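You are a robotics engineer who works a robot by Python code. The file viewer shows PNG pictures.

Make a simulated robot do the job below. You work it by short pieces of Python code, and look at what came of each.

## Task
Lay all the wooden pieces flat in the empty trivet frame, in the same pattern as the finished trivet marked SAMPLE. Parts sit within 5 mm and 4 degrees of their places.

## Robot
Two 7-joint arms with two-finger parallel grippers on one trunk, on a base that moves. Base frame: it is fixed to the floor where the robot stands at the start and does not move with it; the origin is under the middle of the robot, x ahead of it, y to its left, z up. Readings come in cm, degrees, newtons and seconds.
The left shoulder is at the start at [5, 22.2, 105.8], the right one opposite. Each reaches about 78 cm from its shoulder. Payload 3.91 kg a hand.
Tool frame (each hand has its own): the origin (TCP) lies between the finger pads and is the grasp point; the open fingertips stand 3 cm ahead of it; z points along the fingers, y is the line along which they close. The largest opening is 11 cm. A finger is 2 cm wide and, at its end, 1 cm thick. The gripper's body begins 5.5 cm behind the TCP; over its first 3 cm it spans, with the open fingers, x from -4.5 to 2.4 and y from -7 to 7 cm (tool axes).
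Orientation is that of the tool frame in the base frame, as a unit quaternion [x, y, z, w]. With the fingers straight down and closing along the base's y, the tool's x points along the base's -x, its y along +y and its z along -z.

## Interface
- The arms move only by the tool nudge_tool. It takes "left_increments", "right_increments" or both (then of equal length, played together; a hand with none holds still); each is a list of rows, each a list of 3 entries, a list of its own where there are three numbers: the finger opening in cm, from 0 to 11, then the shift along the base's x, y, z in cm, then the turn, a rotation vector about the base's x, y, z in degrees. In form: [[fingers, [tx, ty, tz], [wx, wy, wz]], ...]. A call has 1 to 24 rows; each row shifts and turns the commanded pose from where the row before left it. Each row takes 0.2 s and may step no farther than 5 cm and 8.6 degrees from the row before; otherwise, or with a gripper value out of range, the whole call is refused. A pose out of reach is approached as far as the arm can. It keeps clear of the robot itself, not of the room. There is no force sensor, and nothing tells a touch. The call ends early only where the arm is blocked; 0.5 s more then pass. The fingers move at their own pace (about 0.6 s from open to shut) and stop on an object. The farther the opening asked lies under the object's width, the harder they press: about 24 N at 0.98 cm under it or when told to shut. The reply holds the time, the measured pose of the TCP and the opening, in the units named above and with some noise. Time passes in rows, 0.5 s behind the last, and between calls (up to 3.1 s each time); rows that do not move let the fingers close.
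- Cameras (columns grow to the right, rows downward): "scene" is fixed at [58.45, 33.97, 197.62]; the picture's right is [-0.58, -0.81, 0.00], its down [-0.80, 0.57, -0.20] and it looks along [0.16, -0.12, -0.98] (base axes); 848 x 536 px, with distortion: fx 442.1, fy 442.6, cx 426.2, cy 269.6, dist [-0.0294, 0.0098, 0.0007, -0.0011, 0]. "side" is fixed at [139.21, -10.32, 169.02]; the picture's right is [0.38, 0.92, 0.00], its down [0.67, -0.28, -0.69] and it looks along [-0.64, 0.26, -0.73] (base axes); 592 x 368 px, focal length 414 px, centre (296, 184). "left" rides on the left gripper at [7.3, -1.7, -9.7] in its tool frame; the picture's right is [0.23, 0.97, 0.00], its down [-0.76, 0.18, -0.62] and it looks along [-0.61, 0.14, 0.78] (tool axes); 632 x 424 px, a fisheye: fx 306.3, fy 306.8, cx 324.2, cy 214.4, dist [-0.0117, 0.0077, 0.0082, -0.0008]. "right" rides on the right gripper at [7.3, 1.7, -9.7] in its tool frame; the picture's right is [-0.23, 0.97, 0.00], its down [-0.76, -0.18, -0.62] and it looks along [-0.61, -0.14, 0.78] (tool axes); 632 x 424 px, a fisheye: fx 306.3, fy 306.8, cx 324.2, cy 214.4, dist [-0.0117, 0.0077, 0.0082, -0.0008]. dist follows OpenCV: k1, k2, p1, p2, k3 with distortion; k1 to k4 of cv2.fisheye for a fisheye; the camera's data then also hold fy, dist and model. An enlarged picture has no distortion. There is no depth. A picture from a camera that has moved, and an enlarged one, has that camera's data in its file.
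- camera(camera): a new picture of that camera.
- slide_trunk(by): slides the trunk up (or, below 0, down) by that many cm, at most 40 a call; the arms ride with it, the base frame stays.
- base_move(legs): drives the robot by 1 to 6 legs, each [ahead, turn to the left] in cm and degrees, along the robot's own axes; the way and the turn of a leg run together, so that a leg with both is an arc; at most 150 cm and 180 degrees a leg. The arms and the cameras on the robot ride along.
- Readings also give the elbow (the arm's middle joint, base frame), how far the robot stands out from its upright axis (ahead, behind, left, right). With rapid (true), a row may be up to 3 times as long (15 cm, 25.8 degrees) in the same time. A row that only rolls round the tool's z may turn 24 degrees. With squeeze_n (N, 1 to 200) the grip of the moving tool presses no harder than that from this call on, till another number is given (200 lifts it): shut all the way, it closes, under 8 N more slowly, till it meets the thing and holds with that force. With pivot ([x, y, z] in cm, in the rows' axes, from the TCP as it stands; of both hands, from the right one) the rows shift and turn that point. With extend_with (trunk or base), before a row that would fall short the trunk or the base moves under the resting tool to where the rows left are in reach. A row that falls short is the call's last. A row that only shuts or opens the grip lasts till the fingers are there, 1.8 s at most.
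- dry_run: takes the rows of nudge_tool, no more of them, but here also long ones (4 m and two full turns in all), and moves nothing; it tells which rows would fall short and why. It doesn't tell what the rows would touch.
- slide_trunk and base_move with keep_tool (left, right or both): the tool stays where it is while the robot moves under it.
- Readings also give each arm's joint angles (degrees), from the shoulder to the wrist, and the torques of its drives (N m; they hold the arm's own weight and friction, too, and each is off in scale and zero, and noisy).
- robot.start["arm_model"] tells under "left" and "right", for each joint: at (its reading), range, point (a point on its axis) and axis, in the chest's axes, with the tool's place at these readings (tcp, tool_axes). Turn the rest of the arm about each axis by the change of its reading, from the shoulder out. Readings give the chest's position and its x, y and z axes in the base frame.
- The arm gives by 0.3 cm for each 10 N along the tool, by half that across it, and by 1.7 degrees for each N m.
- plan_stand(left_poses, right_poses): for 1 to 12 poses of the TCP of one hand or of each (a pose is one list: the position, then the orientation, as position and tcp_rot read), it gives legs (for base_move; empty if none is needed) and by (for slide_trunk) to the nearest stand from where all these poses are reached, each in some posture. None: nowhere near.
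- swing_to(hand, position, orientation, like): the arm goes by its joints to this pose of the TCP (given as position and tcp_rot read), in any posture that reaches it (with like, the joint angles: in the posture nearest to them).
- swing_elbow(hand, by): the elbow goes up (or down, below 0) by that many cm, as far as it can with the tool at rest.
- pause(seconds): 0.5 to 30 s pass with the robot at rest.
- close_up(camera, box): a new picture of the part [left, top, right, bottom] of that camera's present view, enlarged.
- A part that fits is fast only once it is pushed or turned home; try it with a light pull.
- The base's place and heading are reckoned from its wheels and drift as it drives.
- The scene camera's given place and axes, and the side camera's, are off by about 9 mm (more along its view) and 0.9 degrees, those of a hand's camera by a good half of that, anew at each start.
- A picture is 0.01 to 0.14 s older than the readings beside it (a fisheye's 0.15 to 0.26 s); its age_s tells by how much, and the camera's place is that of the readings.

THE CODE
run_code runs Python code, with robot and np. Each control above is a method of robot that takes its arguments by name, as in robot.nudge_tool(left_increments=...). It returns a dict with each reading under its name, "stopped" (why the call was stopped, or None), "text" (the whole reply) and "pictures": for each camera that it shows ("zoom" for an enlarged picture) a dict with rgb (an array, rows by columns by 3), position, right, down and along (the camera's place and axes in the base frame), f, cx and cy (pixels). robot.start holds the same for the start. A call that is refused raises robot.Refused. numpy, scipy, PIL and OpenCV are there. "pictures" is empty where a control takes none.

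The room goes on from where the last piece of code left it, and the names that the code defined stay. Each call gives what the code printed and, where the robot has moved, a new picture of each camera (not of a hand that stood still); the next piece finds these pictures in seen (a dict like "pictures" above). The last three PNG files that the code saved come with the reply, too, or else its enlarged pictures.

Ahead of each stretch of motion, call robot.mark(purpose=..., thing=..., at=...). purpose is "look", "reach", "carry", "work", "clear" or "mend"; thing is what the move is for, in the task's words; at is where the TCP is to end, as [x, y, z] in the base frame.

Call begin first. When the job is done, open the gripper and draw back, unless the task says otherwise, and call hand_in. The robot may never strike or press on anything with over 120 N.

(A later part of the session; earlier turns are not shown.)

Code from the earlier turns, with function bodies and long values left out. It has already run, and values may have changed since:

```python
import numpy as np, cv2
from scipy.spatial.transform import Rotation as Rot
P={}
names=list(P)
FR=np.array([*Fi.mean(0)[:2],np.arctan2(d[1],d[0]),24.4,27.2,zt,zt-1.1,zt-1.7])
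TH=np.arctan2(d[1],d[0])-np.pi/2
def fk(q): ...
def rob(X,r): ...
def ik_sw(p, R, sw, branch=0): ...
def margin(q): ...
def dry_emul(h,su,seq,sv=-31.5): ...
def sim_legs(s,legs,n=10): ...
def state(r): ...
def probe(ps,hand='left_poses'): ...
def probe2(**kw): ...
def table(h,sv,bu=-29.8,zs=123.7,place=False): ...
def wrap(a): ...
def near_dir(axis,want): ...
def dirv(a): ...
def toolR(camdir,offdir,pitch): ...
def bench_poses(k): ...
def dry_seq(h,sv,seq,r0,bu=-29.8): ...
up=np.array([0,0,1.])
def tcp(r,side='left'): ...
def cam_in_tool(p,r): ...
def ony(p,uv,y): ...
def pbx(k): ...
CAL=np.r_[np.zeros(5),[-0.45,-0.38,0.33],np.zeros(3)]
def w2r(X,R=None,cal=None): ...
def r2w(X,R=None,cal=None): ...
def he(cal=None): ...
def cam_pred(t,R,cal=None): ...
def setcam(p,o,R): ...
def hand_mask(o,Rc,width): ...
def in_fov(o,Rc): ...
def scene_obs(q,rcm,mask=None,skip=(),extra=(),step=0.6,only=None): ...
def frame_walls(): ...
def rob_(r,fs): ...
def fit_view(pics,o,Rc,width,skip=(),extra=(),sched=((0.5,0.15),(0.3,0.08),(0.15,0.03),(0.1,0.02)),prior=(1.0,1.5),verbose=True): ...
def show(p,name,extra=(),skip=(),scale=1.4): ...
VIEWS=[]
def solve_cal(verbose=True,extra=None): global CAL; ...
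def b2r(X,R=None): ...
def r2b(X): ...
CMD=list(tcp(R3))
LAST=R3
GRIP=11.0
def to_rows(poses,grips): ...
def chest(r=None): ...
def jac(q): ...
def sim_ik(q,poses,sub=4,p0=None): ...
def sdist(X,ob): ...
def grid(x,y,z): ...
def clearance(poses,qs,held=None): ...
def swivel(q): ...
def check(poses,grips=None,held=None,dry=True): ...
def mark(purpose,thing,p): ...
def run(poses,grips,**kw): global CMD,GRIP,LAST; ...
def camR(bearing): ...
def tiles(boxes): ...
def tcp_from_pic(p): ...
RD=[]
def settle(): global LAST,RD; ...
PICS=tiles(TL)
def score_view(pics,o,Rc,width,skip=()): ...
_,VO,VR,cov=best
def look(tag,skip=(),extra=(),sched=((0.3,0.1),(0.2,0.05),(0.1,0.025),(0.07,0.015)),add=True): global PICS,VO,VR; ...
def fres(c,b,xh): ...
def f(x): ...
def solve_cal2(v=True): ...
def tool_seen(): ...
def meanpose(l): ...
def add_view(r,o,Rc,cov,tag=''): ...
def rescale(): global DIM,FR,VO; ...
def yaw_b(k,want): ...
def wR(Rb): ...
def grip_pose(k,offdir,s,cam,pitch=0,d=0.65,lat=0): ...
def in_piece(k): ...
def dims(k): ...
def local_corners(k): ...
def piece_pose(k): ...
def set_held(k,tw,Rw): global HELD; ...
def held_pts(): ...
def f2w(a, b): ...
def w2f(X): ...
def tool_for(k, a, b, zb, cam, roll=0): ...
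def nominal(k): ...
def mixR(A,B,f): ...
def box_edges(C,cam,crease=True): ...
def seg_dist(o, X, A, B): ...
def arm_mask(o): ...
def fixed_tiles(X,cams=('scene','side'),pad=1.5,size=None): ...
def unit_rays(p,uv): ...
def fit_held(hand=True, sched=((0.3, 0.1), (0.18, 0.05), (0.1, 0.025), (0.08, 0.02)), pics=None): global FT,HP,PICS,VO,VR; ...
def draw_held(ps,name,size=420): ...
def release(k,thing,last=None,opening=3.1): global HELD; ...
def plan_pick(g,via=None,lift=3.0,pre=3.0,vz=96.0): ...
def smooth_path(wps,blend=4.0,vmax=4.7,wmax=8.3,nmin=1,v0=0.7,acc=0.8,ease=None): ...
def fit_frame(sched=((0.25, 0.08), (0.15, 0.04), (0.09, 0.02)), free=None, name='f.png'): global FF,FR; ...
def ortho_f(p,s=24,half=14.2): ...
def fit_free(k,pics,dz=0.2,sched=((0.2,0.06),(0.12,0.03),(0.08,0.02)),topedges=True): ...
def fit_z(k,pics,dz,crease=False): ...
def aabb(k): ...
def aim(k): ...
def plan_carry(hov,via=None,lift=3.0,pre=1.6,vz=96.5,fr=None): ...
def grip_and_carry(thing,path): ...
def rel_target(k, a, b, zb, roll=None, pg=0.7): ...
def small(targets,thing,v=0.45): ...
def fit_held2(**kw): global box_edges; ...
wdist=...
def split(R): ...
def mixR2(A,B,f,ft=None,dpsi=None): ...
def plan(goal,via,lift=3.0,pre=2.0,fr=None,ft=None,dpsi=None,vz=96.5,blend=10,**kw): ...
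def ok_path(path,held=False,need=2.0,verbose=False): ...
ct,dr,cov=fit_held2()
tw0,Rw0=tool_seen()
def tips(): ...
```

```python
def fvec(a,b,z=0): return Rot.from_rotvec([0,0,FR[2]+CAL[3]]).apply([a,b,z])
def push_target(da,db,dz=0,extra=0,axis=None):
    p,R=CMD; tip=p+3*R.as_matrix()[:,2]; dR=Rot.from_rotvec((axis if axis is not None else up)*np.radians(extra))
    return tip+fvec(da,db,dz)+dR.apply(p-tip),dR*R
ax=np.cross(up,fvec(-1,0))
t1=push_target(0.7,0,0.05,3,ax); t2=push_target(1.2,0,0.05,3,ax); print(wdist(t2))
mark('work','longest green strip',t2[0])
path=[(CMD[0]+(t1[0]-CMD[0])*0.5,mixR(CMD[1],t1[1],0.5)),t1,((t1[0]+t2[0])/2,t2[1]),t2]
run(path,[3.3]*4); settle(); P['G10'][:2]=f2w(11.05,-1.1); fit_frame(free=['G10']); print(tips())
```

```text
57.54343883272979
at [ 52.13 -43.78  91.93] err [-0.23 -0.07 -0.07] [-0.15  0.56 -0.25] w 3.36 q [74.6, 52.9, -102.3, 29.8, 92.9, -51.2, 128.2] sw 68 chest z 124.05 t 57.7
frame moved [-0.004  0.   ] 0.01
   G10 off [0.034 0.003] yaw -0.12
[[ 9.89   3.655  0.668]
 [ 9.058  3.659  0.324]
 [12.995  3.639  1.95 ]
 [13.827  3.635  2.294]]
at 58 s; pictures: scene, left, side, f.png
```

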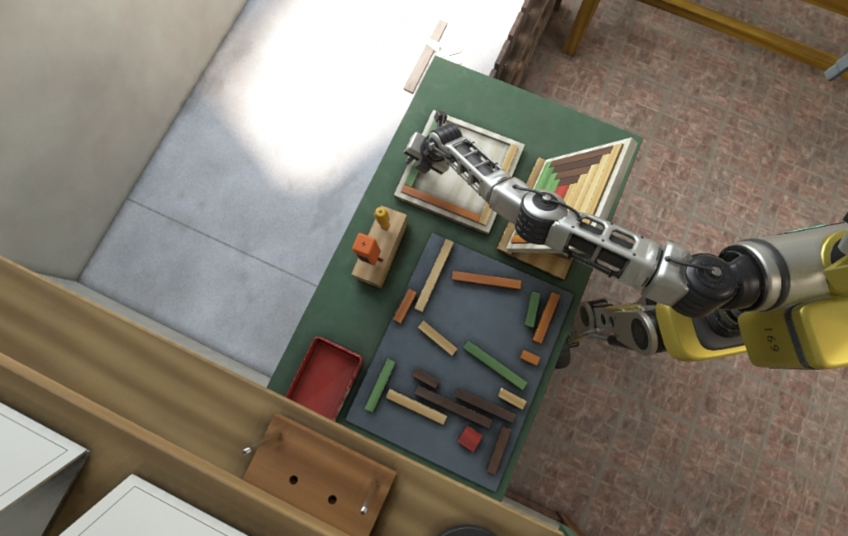

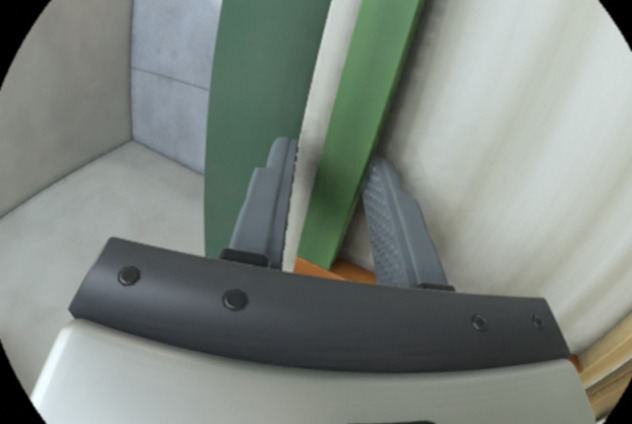

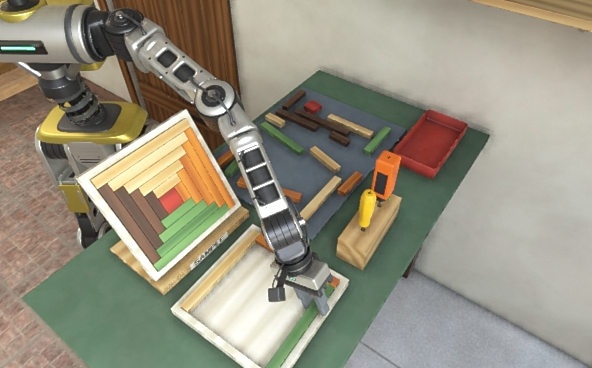

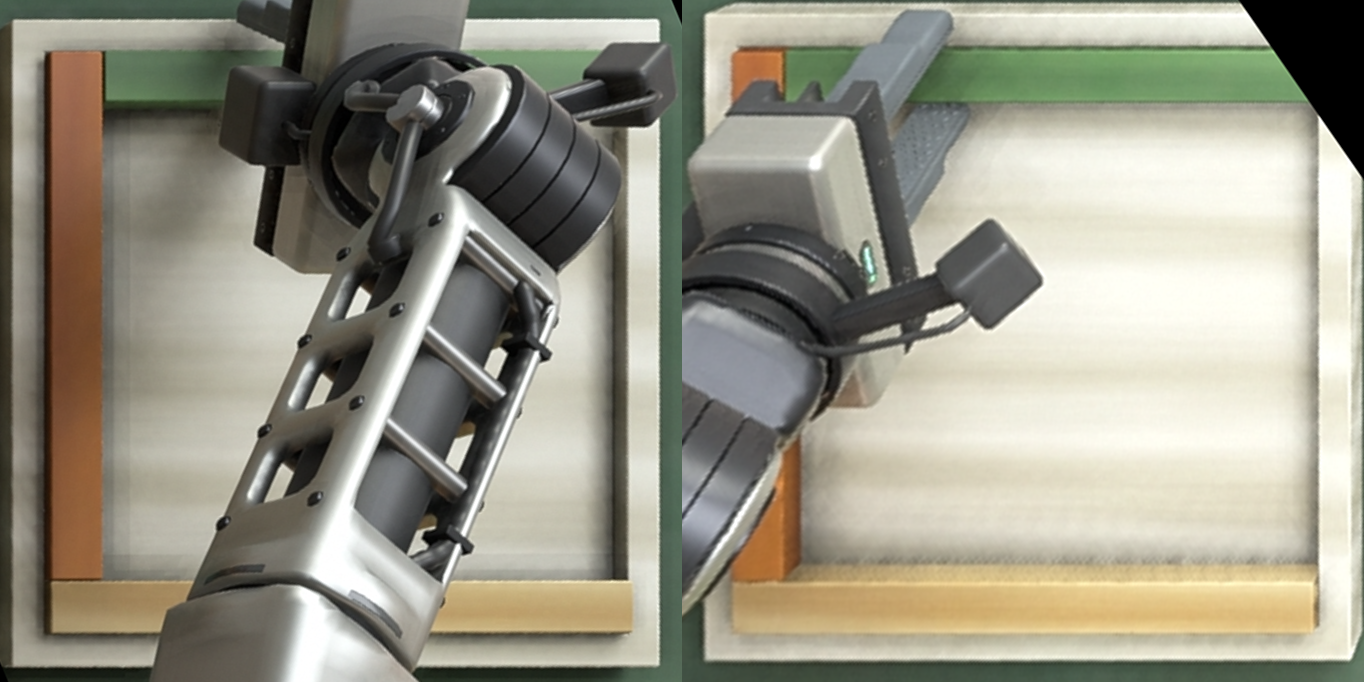

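```python
def finger_gaps(k,tw,Rw,w):
    out=[]
    for s in (1,-1):
        pts=Rw.apply(grid(np.linspace(-1,1,9),[s*w/2,s*(w/2+0.5),s*(w/2+1.0)],[3]))+tw; best=(9,'')
        for kk in names:
            if kk==k: continue
            c,R=piece_pose(kk); L,W,H=dims(kk); d=np.abs(R.inv().apply(pts-c))[:,:2]-[L/2+0.02,W/2+0.02]; d=(np.linalg.norm(np.maximum(d,0),axis=1)+np.minimum(d.max(1),0)).min()
            best=min(best,(round(float(d),2),kk))
        c,R=piece_pose(k); d=np.abs(R.inv().apply(pts-c))[:,1].min()-dims(k)[1]/2-0.02
        out.append((best,round(float(d),2)))
    return out
gw=grip_pose('B9',180,2.1,1,d=0.62,lat=-0.22); print(finger_gaps('B9',*gw,3.0))
g=w2r(*gw); h=(g[0]+1.5*up,g[1])
path=plan(h,[(40,-34,97),(30,-12,96.5)],lift=[-1.3,0,2.7],pre=1.5,ft=[0.7,1])
if ok_path(path):
    mark('reach','longest brown strip',h[0]); run(path,np.linspace(3.3,3.0,len(path)).round(2).tolist()[:0]+[3.0]*len(path)); settle(); look('B9 hover'); solve_cal2(2); in_piece('B9'); print(finger_gaps('B9',*tool_seen(),LAST['left_width'])); fit_frame()
```

```text
[((1.59, 'C7'), 0.62), ((0.08, 'B7'), 0.18)]
rows 18 q end [  90.  147. -115.   77.   96.  -65.  -16.] J2max 147.0 J4 36.0 92.0 J7 -16.0 137.0 sw [68, 75, 74, 70, 70] 69
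 clear [((4.1, 0), ('upper', 'sample')), ((5.0, 5), ('hand', 'yellow')), ((5.3, 4), ('hand', 'block')), ((6.7, 7), ('hand', 'orange'))] low z [89.3, 91.1, 91.7, 92.6, 93.2, 93.6, 93.6, 93.6, 93.5, 93.3, 93.1, 92.8, 92.3, 91.9, 91.6, 91.4, 90.8, 89.7]
  every row is in reach
at [16.36  9.26 92.76] err [0.   0.07 0.05] [ 0.02  0.36 -0.14] w 2.96 q [81.3, 143.4, -119.8, 77.1, 106.5, -58.2, -17.9] sw 57 chest z 123.55 t 62.2
view n 231 med 0.0106 inl 0.85 d [-0.112  0.097  0.014] [ 0.153  0.222 -0.07 ] sd [0.025 0.026 0.012 0.097 0.094 0.049]
cal t [ 0.667 -0.409 -0.499] psi -0.123 s -0.002 he [-0.436 -0.39   0.379] [-0.414 -0.461 -0.034]
   G10 at [ 0.065 -0.058  0.009  0.06  -0.073  0.039]
   B9 hover [-0.147  0.024 -0.056  0.076 -0.148  0.054]
B9 tip along/lat/z [ 2.164 -0.406  0.885] yaw -0.07 tilt [ 0.12  -0.246]
[((1.6, 'R'), 0.79), ((0.29, 'B7'), -0.03)]
frame moved [-0.014 -0.002] -0.04
   C11 off [-0.031 -0.036] yaw 0.04
   O10 off [-0.004  0.04 ] yaw 0.07
   G10 off [ 0.084 -0.027] yaw 0.05
at 63 s; pictures: scene, left, side, f.png
```

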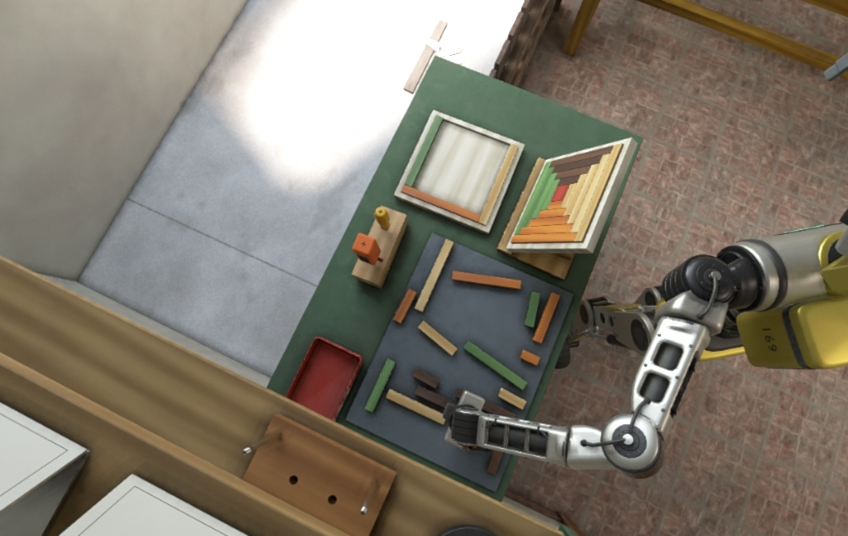

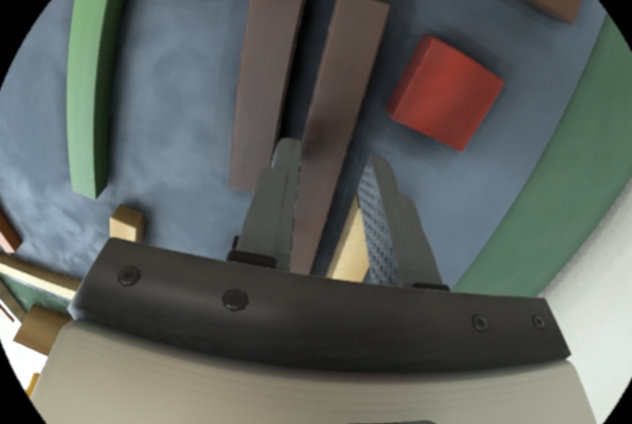

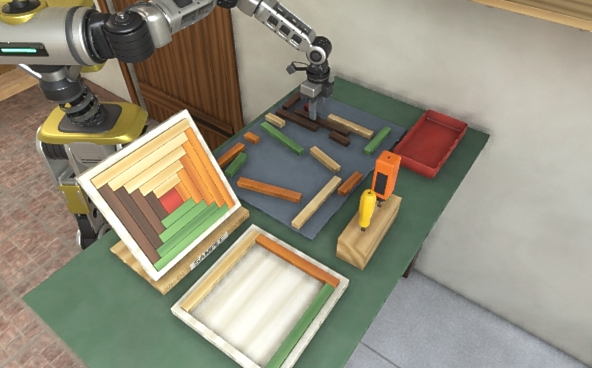

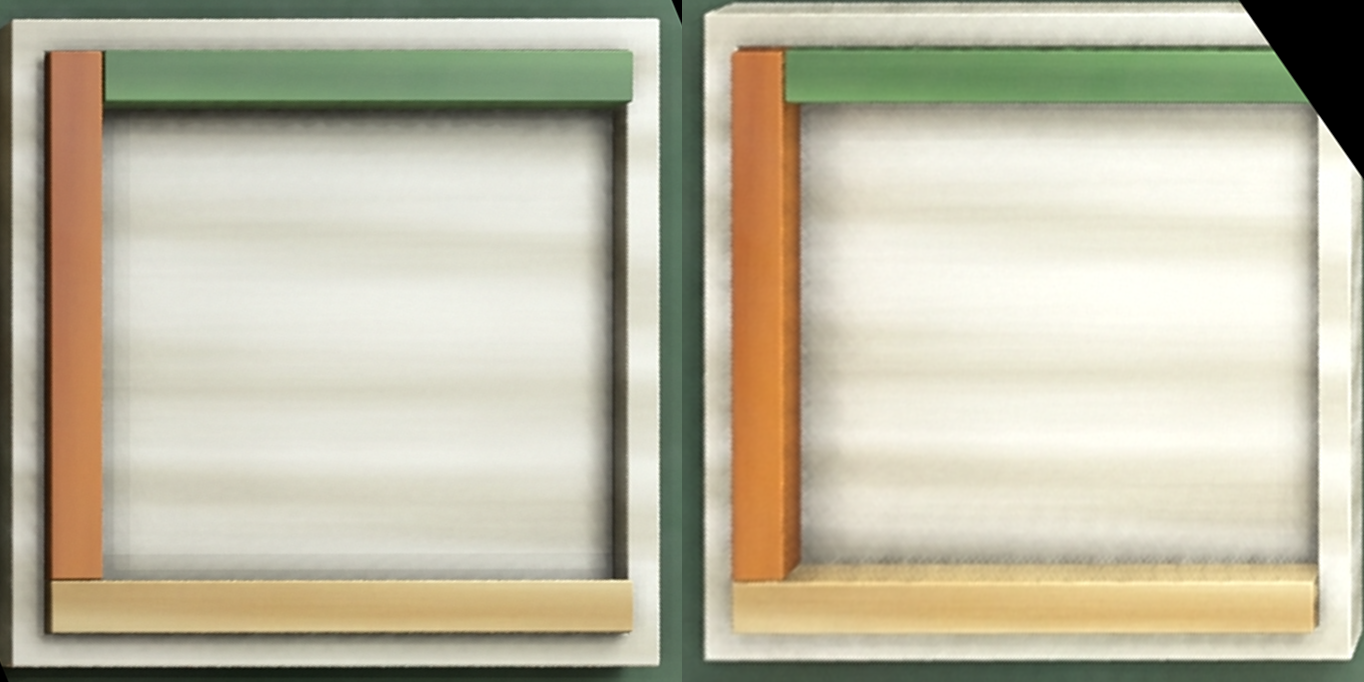

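```python
def rel_tool(gw):
    tw,Rw=tool_seen(); a=w2r(*gw); b=w2r(tw,Rw); return CMD[0]+a[0]-b[0],mixR(CMD[1],a[1]*b[1].inv()*CMD[1],0.5)
gw=grip_pose('B9',180,2.1,1,d=0.62,lat=-0.22); g=rel_tool(gw)
path=[(g[0]+1.25*up,g[1]),(g[0]+0.8*up,g[1]),(g[0]+0.3*up,g[1]),g]
mark('reach','longest brown strip',g[0]); run(path,[3.0]*4); settle(); look('B9 at'); solve_cal2(1); in_piece('B9'); print(finger_gaps('B9',*tool_seen(),LAST['left_width']))
set_held('B9',*tool_seen()); t,out,lo,hi=aim('B9'); hov=w2r(*tool_for('B9',*(t-0.3*out),1.85,180)); print(wdist(hov),wdist(w2r(*tool_for('B9',*t,0.4,180))))
path=plan(hov,[(30,-14,96.5),(35,-40,96.5)],pre=1.8)
ok_path(path,True)
```

```text
at [16.27  9.38 91.83] err [-0.25  0.24  0.63] [-0.09 -0.17 -0.06] w 2.93 q [83.2, 143.1, -121.1, 76.0, 106.4, -57.7, -18.4] sw 57 chest z 123.47 t 63.8
view n 183 med 0.0082 inl 0.78 d [-0.281  0.052  0.545] [ 0.263 -0.426 -0.132] sd [0.028 0.033 0.014 0.129 0.113 0.064]
cal t [ 0.664 -0.4   -0.496] psi -0.126 s -0.0018 he [-0.434 -0.391  0.381] [-0.419 -0.47  -0.03 ]
   B9 at [-0.015 -0.18  -0.075  0.394 -0.238 -0.088]
B9 tip along/lat/z [ 2.159 -0.242 -0.032] yaw -0.08 tilt [-0.551  0.121]
[((1.63, 'R'), 0.61), ((0.14, 'B7'), 0.12)]
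B9 nominal [  0.    -11.018] room a -0.068 0.121 b -11.084 8.887 aim [  0.027 -11.084]
57.7036608724053 58.14963638249364
rows 20 q end [ 76.  38. -83.  29.  86. -79.  47.] J2max 144.0 J4 29.0 96.0 J7 -18.0 59.0 sw [57, 57, 65, 80, 89] 91
 clear [((2.1, 10), ('piece', 'block')), ((2.4, 19), ('upper', 'sample')), ((3.9, 11), ('piece', 'stand')), ((4.0, 10), ('piece', 'sample'))] low z [87.9, 89.8, 90.1, 90.5, 90.9, 91.3, 91.6, 91.8, 92.0, 92.0, 92.0, 92.0, 92.0, 91.9, 91.8, 91.7, 91.6, 91.5, 90.8, 89.7]
  every row is in reach
at 64 s; pictures: scene, left, side, 416_zoom.png, 417_zoom.png, 418_zoom.png
```

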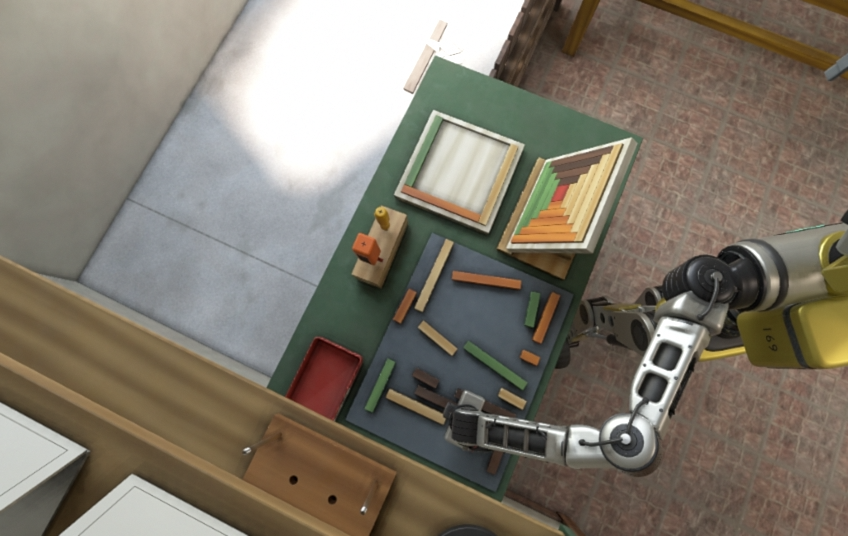

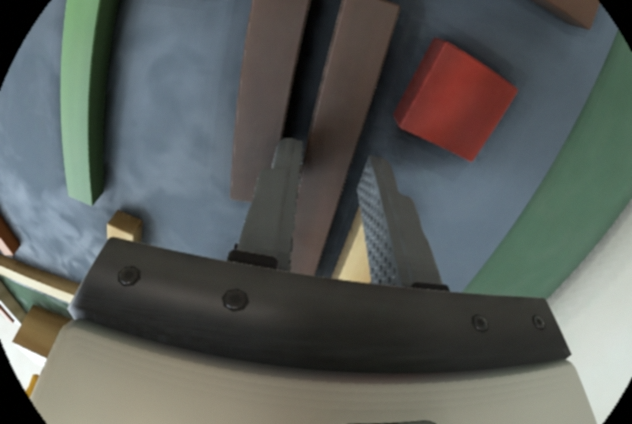

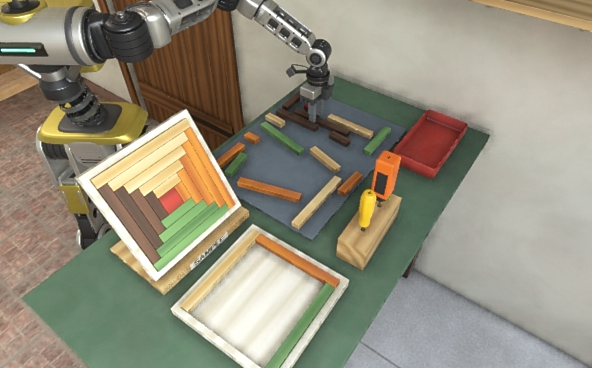

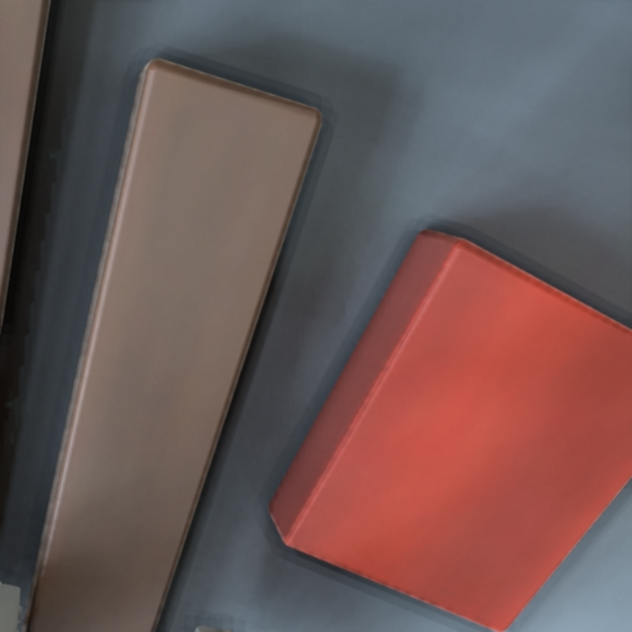

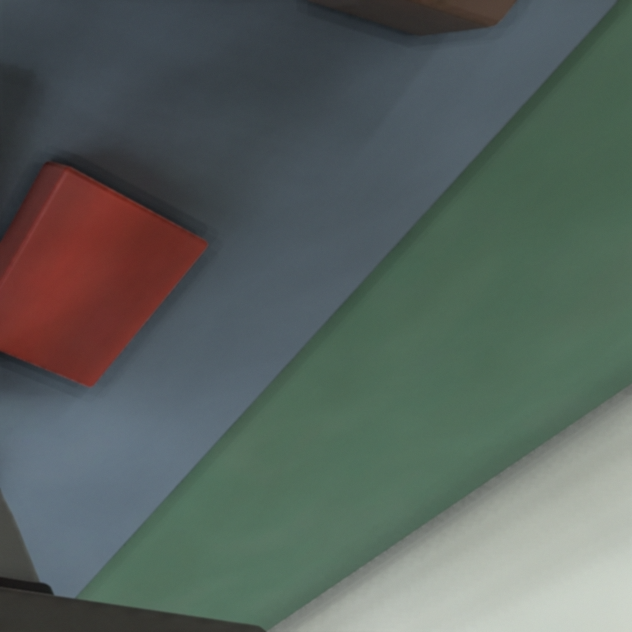

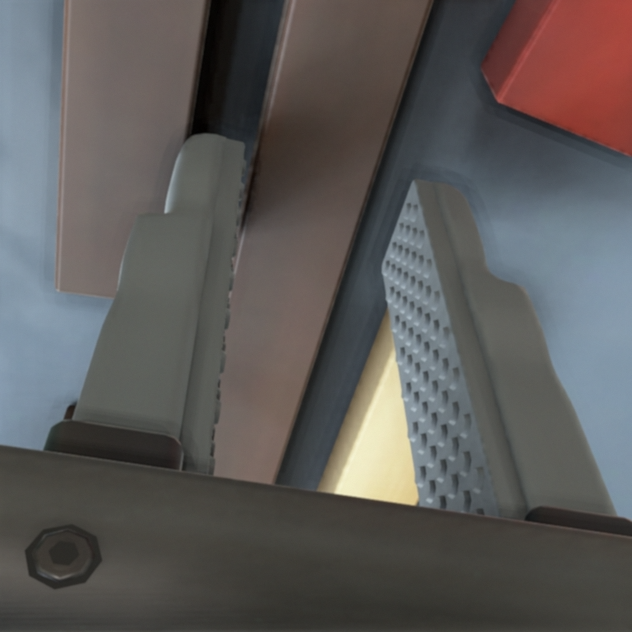

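```python
VIEWS.pop(); solve_cal2(0)
sh=Rot.from_rotvec([0,0,TH]).apply([0,-0.08,0])
h=(CMD[0]+0.9*up+sh,CMD[1])
mark('mend','longest brown strip',h[0]); run([(CMD[0]+0.7*up,CMD[1]),h],[3.0]*2); settle(); look('B9 hover2'); solve_cal2(1); in_piece('B9'); print(finger_gaps('B9',*tool_seen(),LAST['left_width']))
show(setcam(PICS[4],VO,VR),'a.png',scale=1.3)
```

```text
at [16.34  9.11 92.09] err [-0.1   0.1  -0.01] [-0.12 -0.06 -0.17] w 2.97 q [82.3, 143.2, -120.6, 77.1, 106.2, -57.7, -17.5] sw 57 chest z 123.4 t 65.0
view n 210 med 0.011 inl 0.84 d [-0.069  0.057 -0.039] [-0.077 -0.075  0.007] sd [0.027 0.027 0.013 0.107 0.115 0.06 ]
cal t [ 0.663 -0.403 -0.498] psi -0.127 s -0.0018 he [-0.437 -0.391  0.38 ] [-0.413 -0.462 -0.043]
   B9 hover2 [ 0.044 -0.068 -0.032 -0.001 -0.088  0.162]
B9 tip along/lat/z [ 2.081 -0.05   0.224] yaw 0.05 tilt [-0.085  0.227]
[((1.58, 'C7'), 0.44), ((-0.07, 'B7'), 0.34)]
at 66 s; pictures: scene, side, a.png
```

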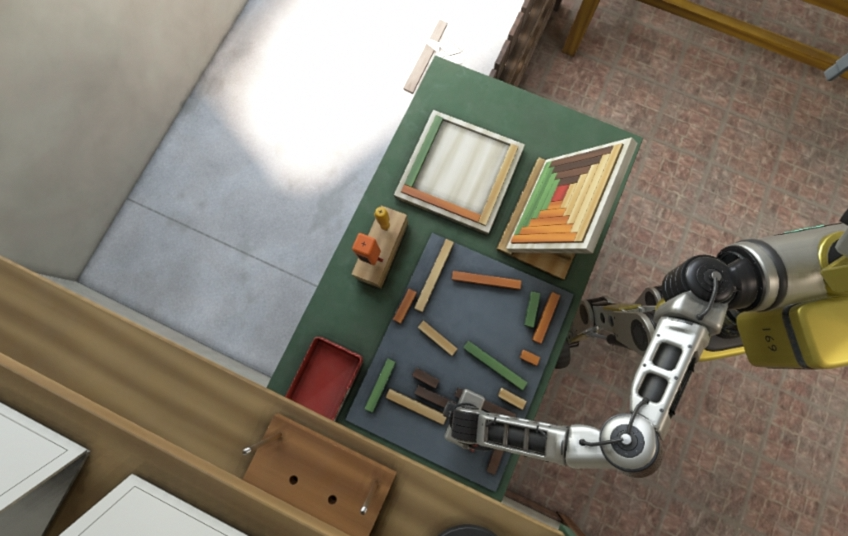

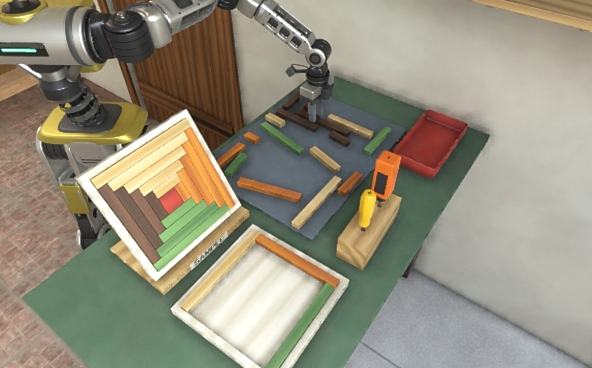

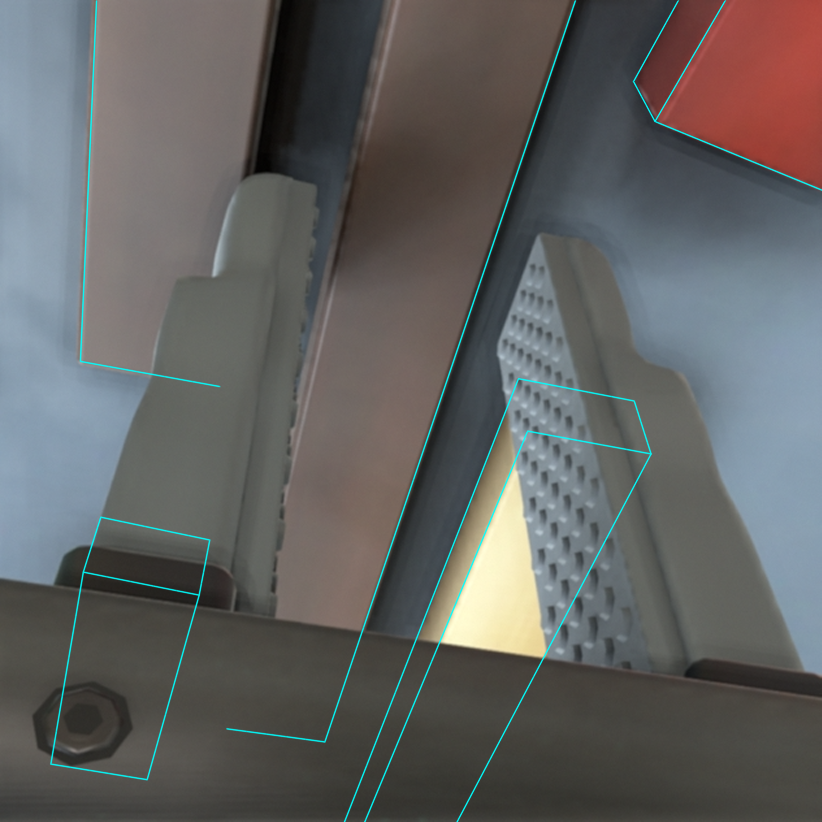

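```python
mark('mend','longest brown strip',CMD[0]-0.85*up)
run([tuple(CMD),tuple(CMD),(CMD[0]-0.2*up,CMD[1]),(CMD[0]-0.4*up,CMD[1])],[2.62]*4); settle(); look('B9 h3',add=False); in_piece('B9'); print(finger_gaps('B9',*tool_seen(),LAST['left_width']))
show(setcam(PICS[4],VO,VR),'a.png',scale=1.3)
```

```text
at [16.35  9.06 91.7 ] err [-0.07  0.08  0.01] [-0.12 -0.06 -0.17] w 2.64 q [82.8, 143.1, -121.2, 76.8, 106.0, -57.4, -17.5] sw 57 chest z 123.41 t 66.8
view n 209 med 0.0092 inl 0.84 d [-0.113  0.06  -0.017] [-0.039 -0.132  0.037] sd [0.024 0.026 0.012 0.102 0.109 0.057]
B9 tip along/lat/z [ 2.102 -0.061 -0.152] yaw 0.09 tilt [-0.154  0.224]
[((1.61, 'C7'), 0.28), ((0.11, 'B7'), 0.16)]
at 67 s; pictures: scene, left, side, a.png
```

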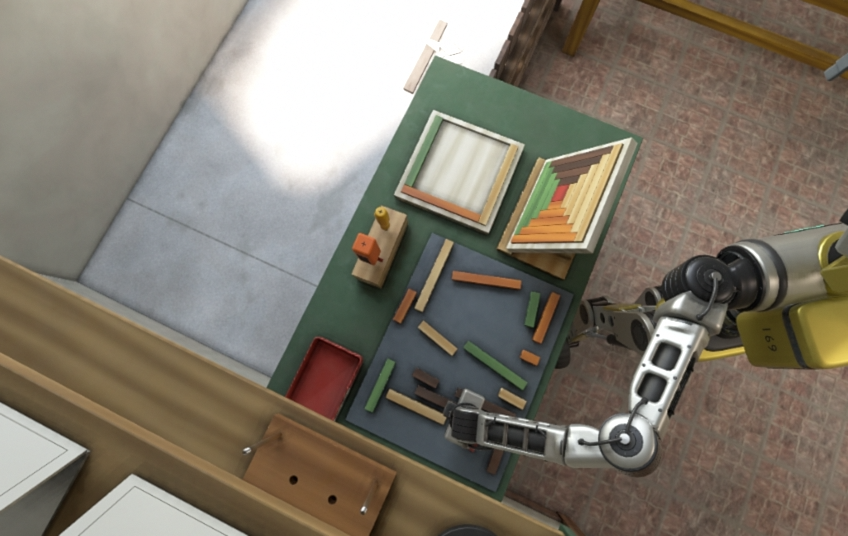

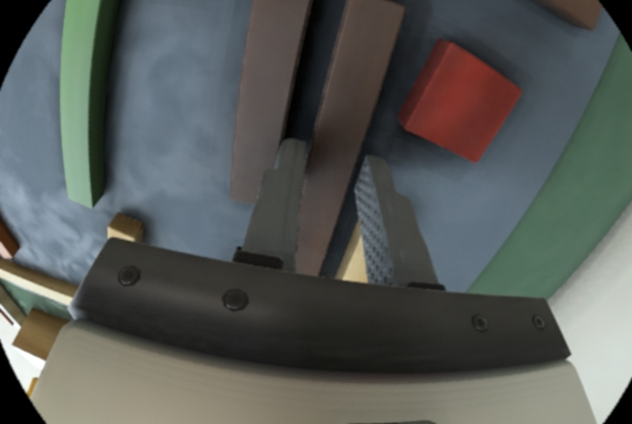

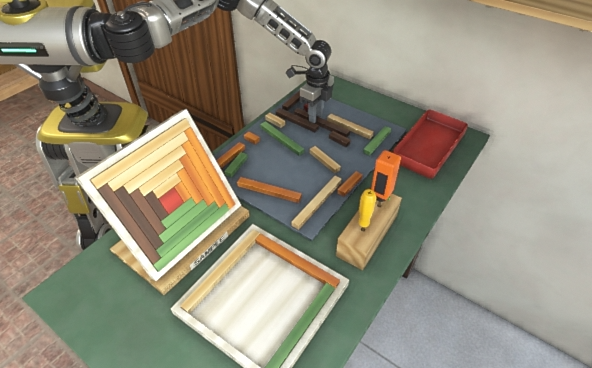

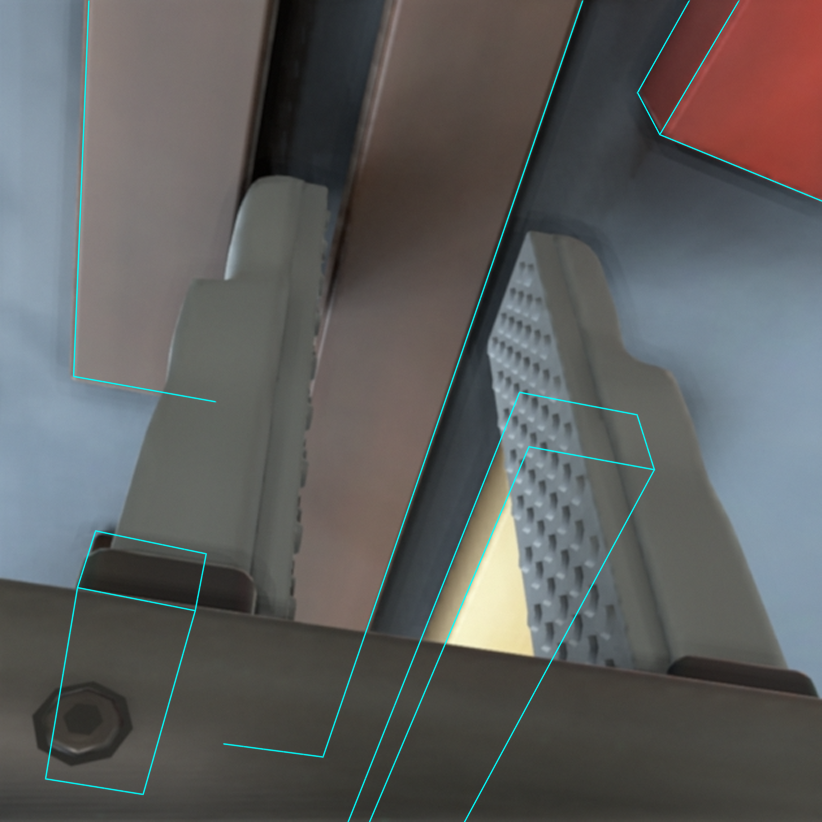

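```python
mark('reach','longest brown strip',CMD[0]-0.5*up)
run([(CMD[0]-0.25*up,CMD[1]),(CMD[0]-0.5*up,CMD[1])],[2.62]*2); settle(); look('B9 at'); solve_cal2(1); in_piece('B9')
set_held('B9',*tool_seen()); t,out,lo,hi=aim('B9'); hov=w2r(*tool_for('B9',*(t-0.3*out),1.85,180,7)); fin=w2r(*tool_for('B9',*t,0.2,180,7)); print(wdist(hov),wdist(fin))
for via in ([(29,-14,97),(33,-40,97)],[(31,-8,97),(32,-36,97.5)],[(31,-8,98),(32,-36,100)]):
    path=plan(hov,via,pre=1.8,ft=[0,0.3]); ok_path(path+[fin],True)
```

```text
at [16.36  9.   91.18] err [-0.03  0.03 -0.01] [-0.12 -0.06 -0.17] w 2.64 q [83.6, 142.7, -122.1, 76.3, 105.7, -56.9, -17.6] sw 57 chest z 123.41 t 67.9
view n 196 med 0.008 inl 0.85 d [-0.096  0.062 -0.077] [-0.074 -0.08   0.007] sd [0.025 0.026 0.012 0.108 0.127 0.085]
cal t [ 0.661 -0.404 -0.483] psi -0.138 s -0.002 he [-0.437 -0.391  0.379] [-0.412 -0.461 -0.044]
   B9 at [-0.05   0.005 -0.069  0.003 -0.093  0.164]
B9 tip along/lat/z [ 2.097 -0.051 -0.723] yaw 0.06 tilt [-0.092  0.226]
B9 nominal [  0.    -11.018] room a -0.068 0.121 b -11.084 8.887 aim [  0.027 -11.084]
56.7567207254276 57.25799339550494
rows 21 q end [ 72.  42. -80.  33.  89. -73.  46.] J2max 144.0 J4 33.0 100.0 J7 -17.0 61.0 sw [57, 57, 66, 80, 90, 91] 91
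 clear [((1.5, 20), ('upper', 'sample')), ((3.1, 10), ('piece', 'sample')), ((3.8, 10), ('piece', 'block')), ((4.6, 12), ('piece', 'stand'))] low z [88.7, 90.6, 91.0, 91.4, 91.9, 92.4, 92.8, 93.1, 93.2, 93.2, 93.2, 93.2, 93.1, 92.8, 92.5, 92.2, 91.9, 91.6, 90.8, 89.7, 88.0]
  every row is in reach
rows 21 q end [ 72.  42. -81.  33.  90. -72.  46.] J2max 143.0 J4 33.0 98.0 J7 -17.0 60.0 sw [57, 58, 66, 79, 89, 90] 90
 clear [((1.6, 20), ('upper', 'sample')), ((3.4, 10), ('piece', 'block')), ((3.7, 11), ('piece', 'sample')), ((4.3, 8), ('piece', 'orange'))] low z [88.7, 90.6, 91.1, 91.6, 92.2, 92.7, 93.1, 93.3, 93.4, 93.5, 93.6, 93.5, 93.3, 93.0, 92.6, 92.2, 91.9, 91.7, 90.8, 89.7, 88.0]
  every row is in reach
rows 22 q end [ 71.  42. -77.  33.  87. -73.  46.] J2max 144.0 J4 33.0 98.0 J7 -17.0 61.0 sw [57, 58, 66, 80, 91, 94] 94
 clear [((1.3, 21), ('upper', 'sample')), ((4.3, 8), ('piece', 'orange')), ((4.3, 11), ('piece', 'block')), ((4.5, 11), ('piece', 'sample'))] low z [88.7, 90.6, 91.2, 91.9, 92.7, 93.4, 94.0, 94.5, 94.9, 95.2, 95.5, 95.7, 95.6, 95.2, 94.5, 93.7, 92.9, 92.3, 91.8, 90.7, 89.7, 88.0]
  every row is in reach
at 68 s; pictures: scene, left, side, 441_zoom.png, 442_zoom.png, 443_zoom.png
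```

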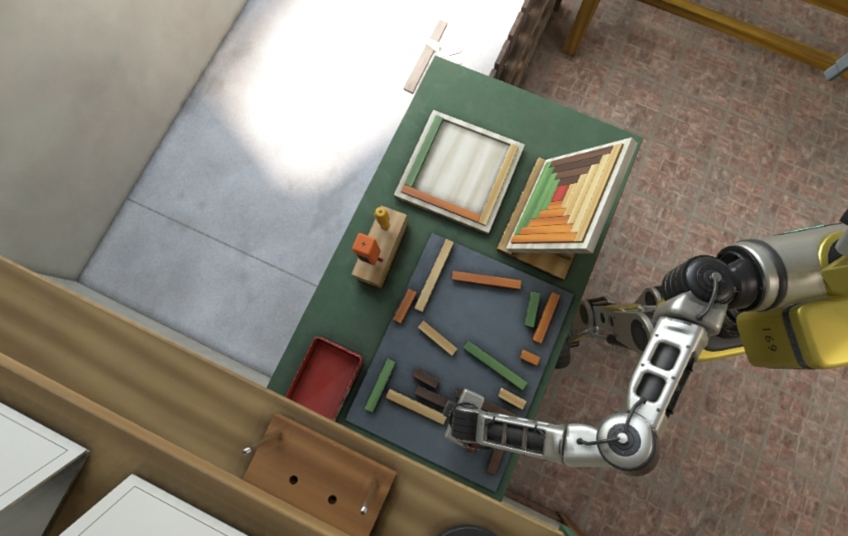

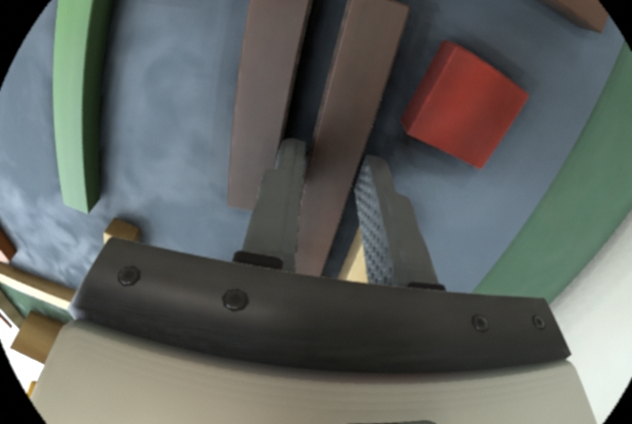

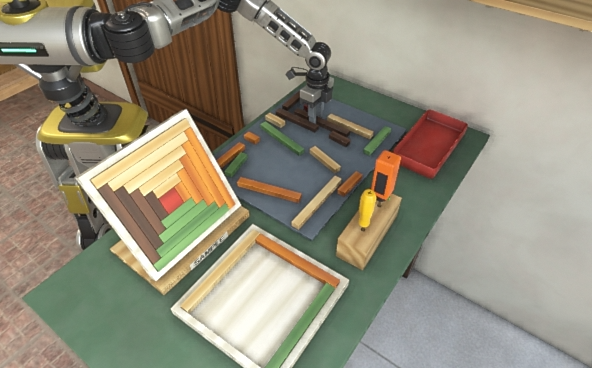

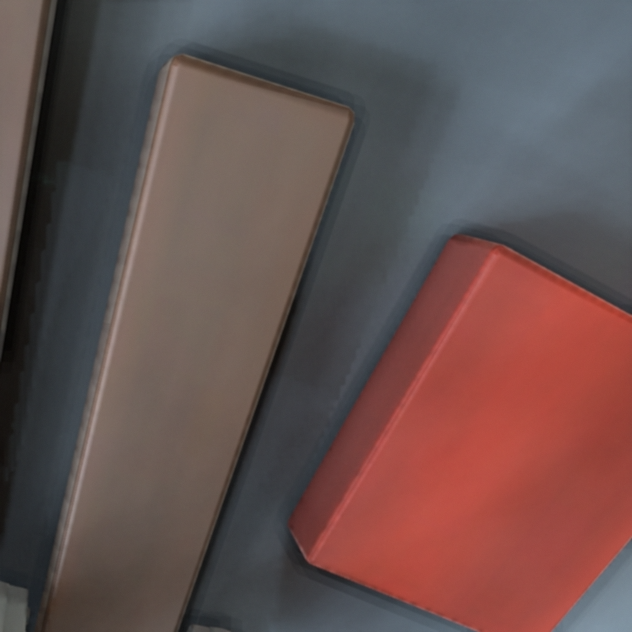

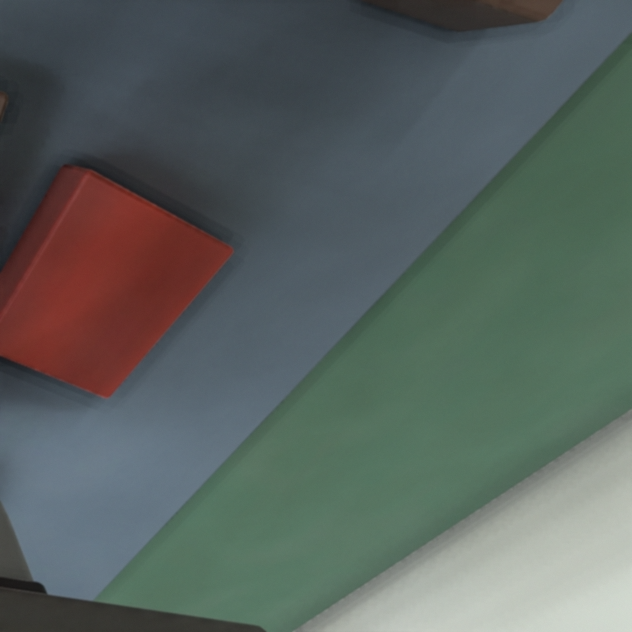

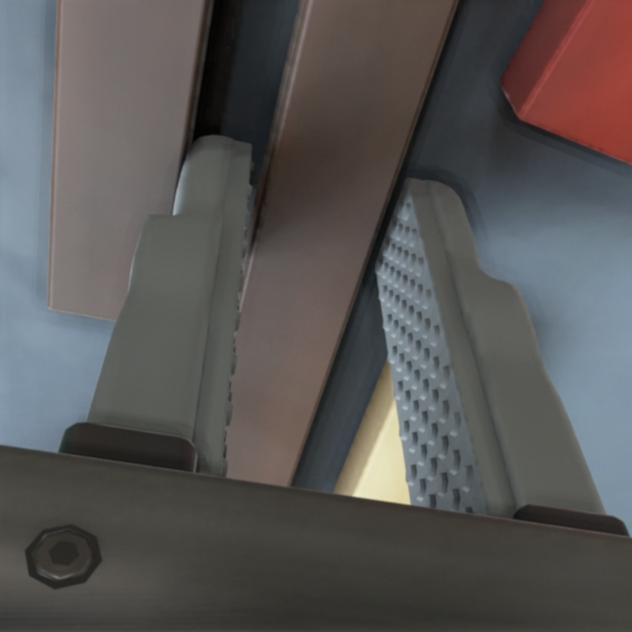

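```python
mid=(b2r([35.5,-47,96.5]),mixR2(CMD[1],hov[1],0.9,0.5))
p0,R0=CMD
path=smooth_path([tuple(CMD),(p0+3*up,R0),(b2r([30,-10,97]),mixR2(R0,hov[1],0.3,0)),(b2r([31.5,-34,97.5]),mixR2(R0,hov[1],0.7,0.2)),mid],blend=[1.5,10,8])
if ok_path(path,True):
    grip_and_carry('longest brown strip',path)
    path=smooth_path([tuple(CMD),(hov[0]+1.6*up,hov[1]),hov],blend=1.3); ok_path(path+[fin],True)
```

```text
rows 17 q end [ 71.  73. -82.  78.  88. -77.  61.] J2max 144.0 J4 78.0 99.0 J7 -17.0 62.0 sw [57, 58, 66, 80, 86] 86
 clear [((3.2, 10), ('piece', 'sample')), ((3.9, 10), ('piece', 'block')), ((4.8, 12), ('piece', 'stand')), ((5.1, 8), ('piece', 'orange'))] low z [88.7, 90.6, 91.0, 91.6, 92.1, 92.6, 93.0, 93.3, 93.5, 93.5, 93.6, 93.5, 93.4, 93.1, 92.9, 92.8, 92.7]
  every row is in reach
at [16.35  9.   91.17] err [-0.03  0.02 -0.01] [-0.04  0.08 -0.17] w 2.09 q [83.6, 142.7, -122.1, 76.3, 105.7, -56.9, -17.6] sw 57 chest z 123.41 t 69.0
at [ 35.56 -46.82  96.4 ] err [-0.04  0.18 -0.1 ] [-0.15 -0.02  0.07] w 2.09 q [65.1, 72.5, -74.4, 78.4, 86.2, -77.3, 61.3] sw 88 chest z 123.81 t 72.9
rows 8 q end [ 70.  42. -74.  33.  84. -74.  46.] J2max 70.0 J4 33.0 76.0 J7 46.0 61.0 sw [89, 96] 96
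 clear [((1.4, 7), ('upper', 'sample')), ((5.5, 0), ('piece', 'stand')), ((5.6, 7), ('fore', 'sample')), ((6.3, 0), ('piece', 'sample'))] low z [92.6, 92.3, 92.0, 91.7, 91.4, 90.6, 89.7, 88.0]
  every row is in reach
at 73 s; pictures: scene, left, side
```

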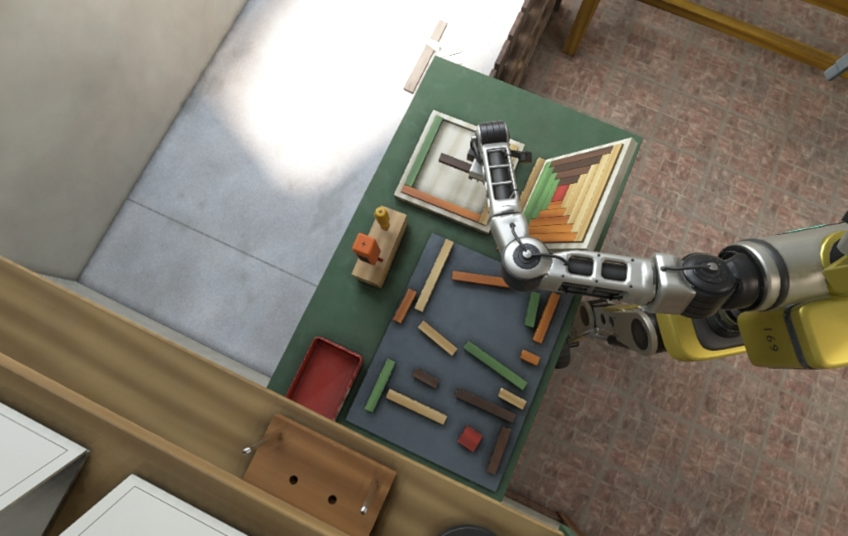

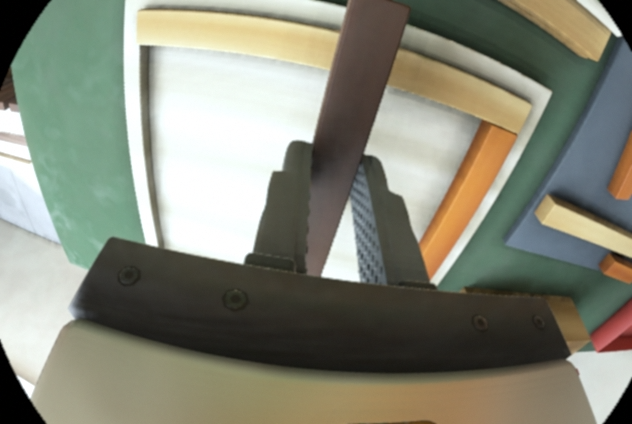

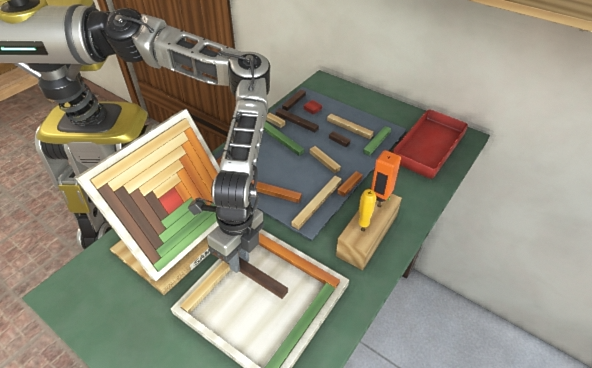

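```python
mark('carry','longest brown strip',hov[0])
LAST=robot.swing_elbow(hand='left',by=8); print(LAST['stopped'],LAST['left_joint angles'],swivel(LAST['left_joint angles']),tcp(LAST)[0]-CMD[0])
path=smooth_path([tuple(CMD),(hov[0]+1.6*up,hov[1]),hov],blend=1.3)
if ok_path(path+[fin],True):
    run(path,[GRIP]*len(path)); settle(); ct,dr,cov=fit_held2(); draw_held(FT[:2],'a.png',520); draw_held(FT[2:],'b.png',520); draw_held([setcam(PICS[i],VO,VR) for i in (1,2,4)],'c.png',520)
```

```text
None [113.5, 66.6, -142.1, 78.4, 108.8, -59.8, 58.8] 60.1408442136818 [-0.041  0.181 -0.121]
rows 8 q end [  86.   39. -128.   34.  129.  -61.   42.] J2max 64.0 J4 34.0 76.0 J7 42.0 59.0 sw [59, 53] 51
 clear [((4.6, 7), ('upper', 'sample')), ((5.5, 0), ('piece', 'stand')), ((6.3, 0), ('piece', 'sample')), ((8.6, 7), ('fore', 'sample'))] low z [92.6, 92.3, 92.0, 91.7, 91.4, 90.6, 89.7, 88.0]
  every row is in reach
at [ 40.41 -58.17  93.48] err [ 0.18  0.1  -0.05] [ 0.26  0.13 -0.25] w 2.09 q [85.7, 43.0, -116.7, 37.3, 117.3, -65.1, 45.5] sw 62 chest z 123.61 t 77.2
fixed (204, 0.01) hand (44, 0.001) static (77, 0.008) {'scs': 80, 'sce': 20, 'sis': 96, 'sie': 8, 'has': 42, 'hae': 2}
 cam d [-0.037 -0.041  0.001] [-0.157  0.012  0.019]  in hand [-2.098 -0.013  3.009] d [-0.002 -0.013  0.004] rot [-0.097 -0.121 -0.072]  sd [0.011 0.008 0.019]
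 centre [  0.13  -10.762   2.645] nominal [  0.    -11.018] yaw -0.15 bottom z [2.05  2.052 1.801 1.799] a range -9.77 10.03 b range -11.94 -9.58
at 78 s; pictures: scene, left, side, a.png, b.png, c.png
```

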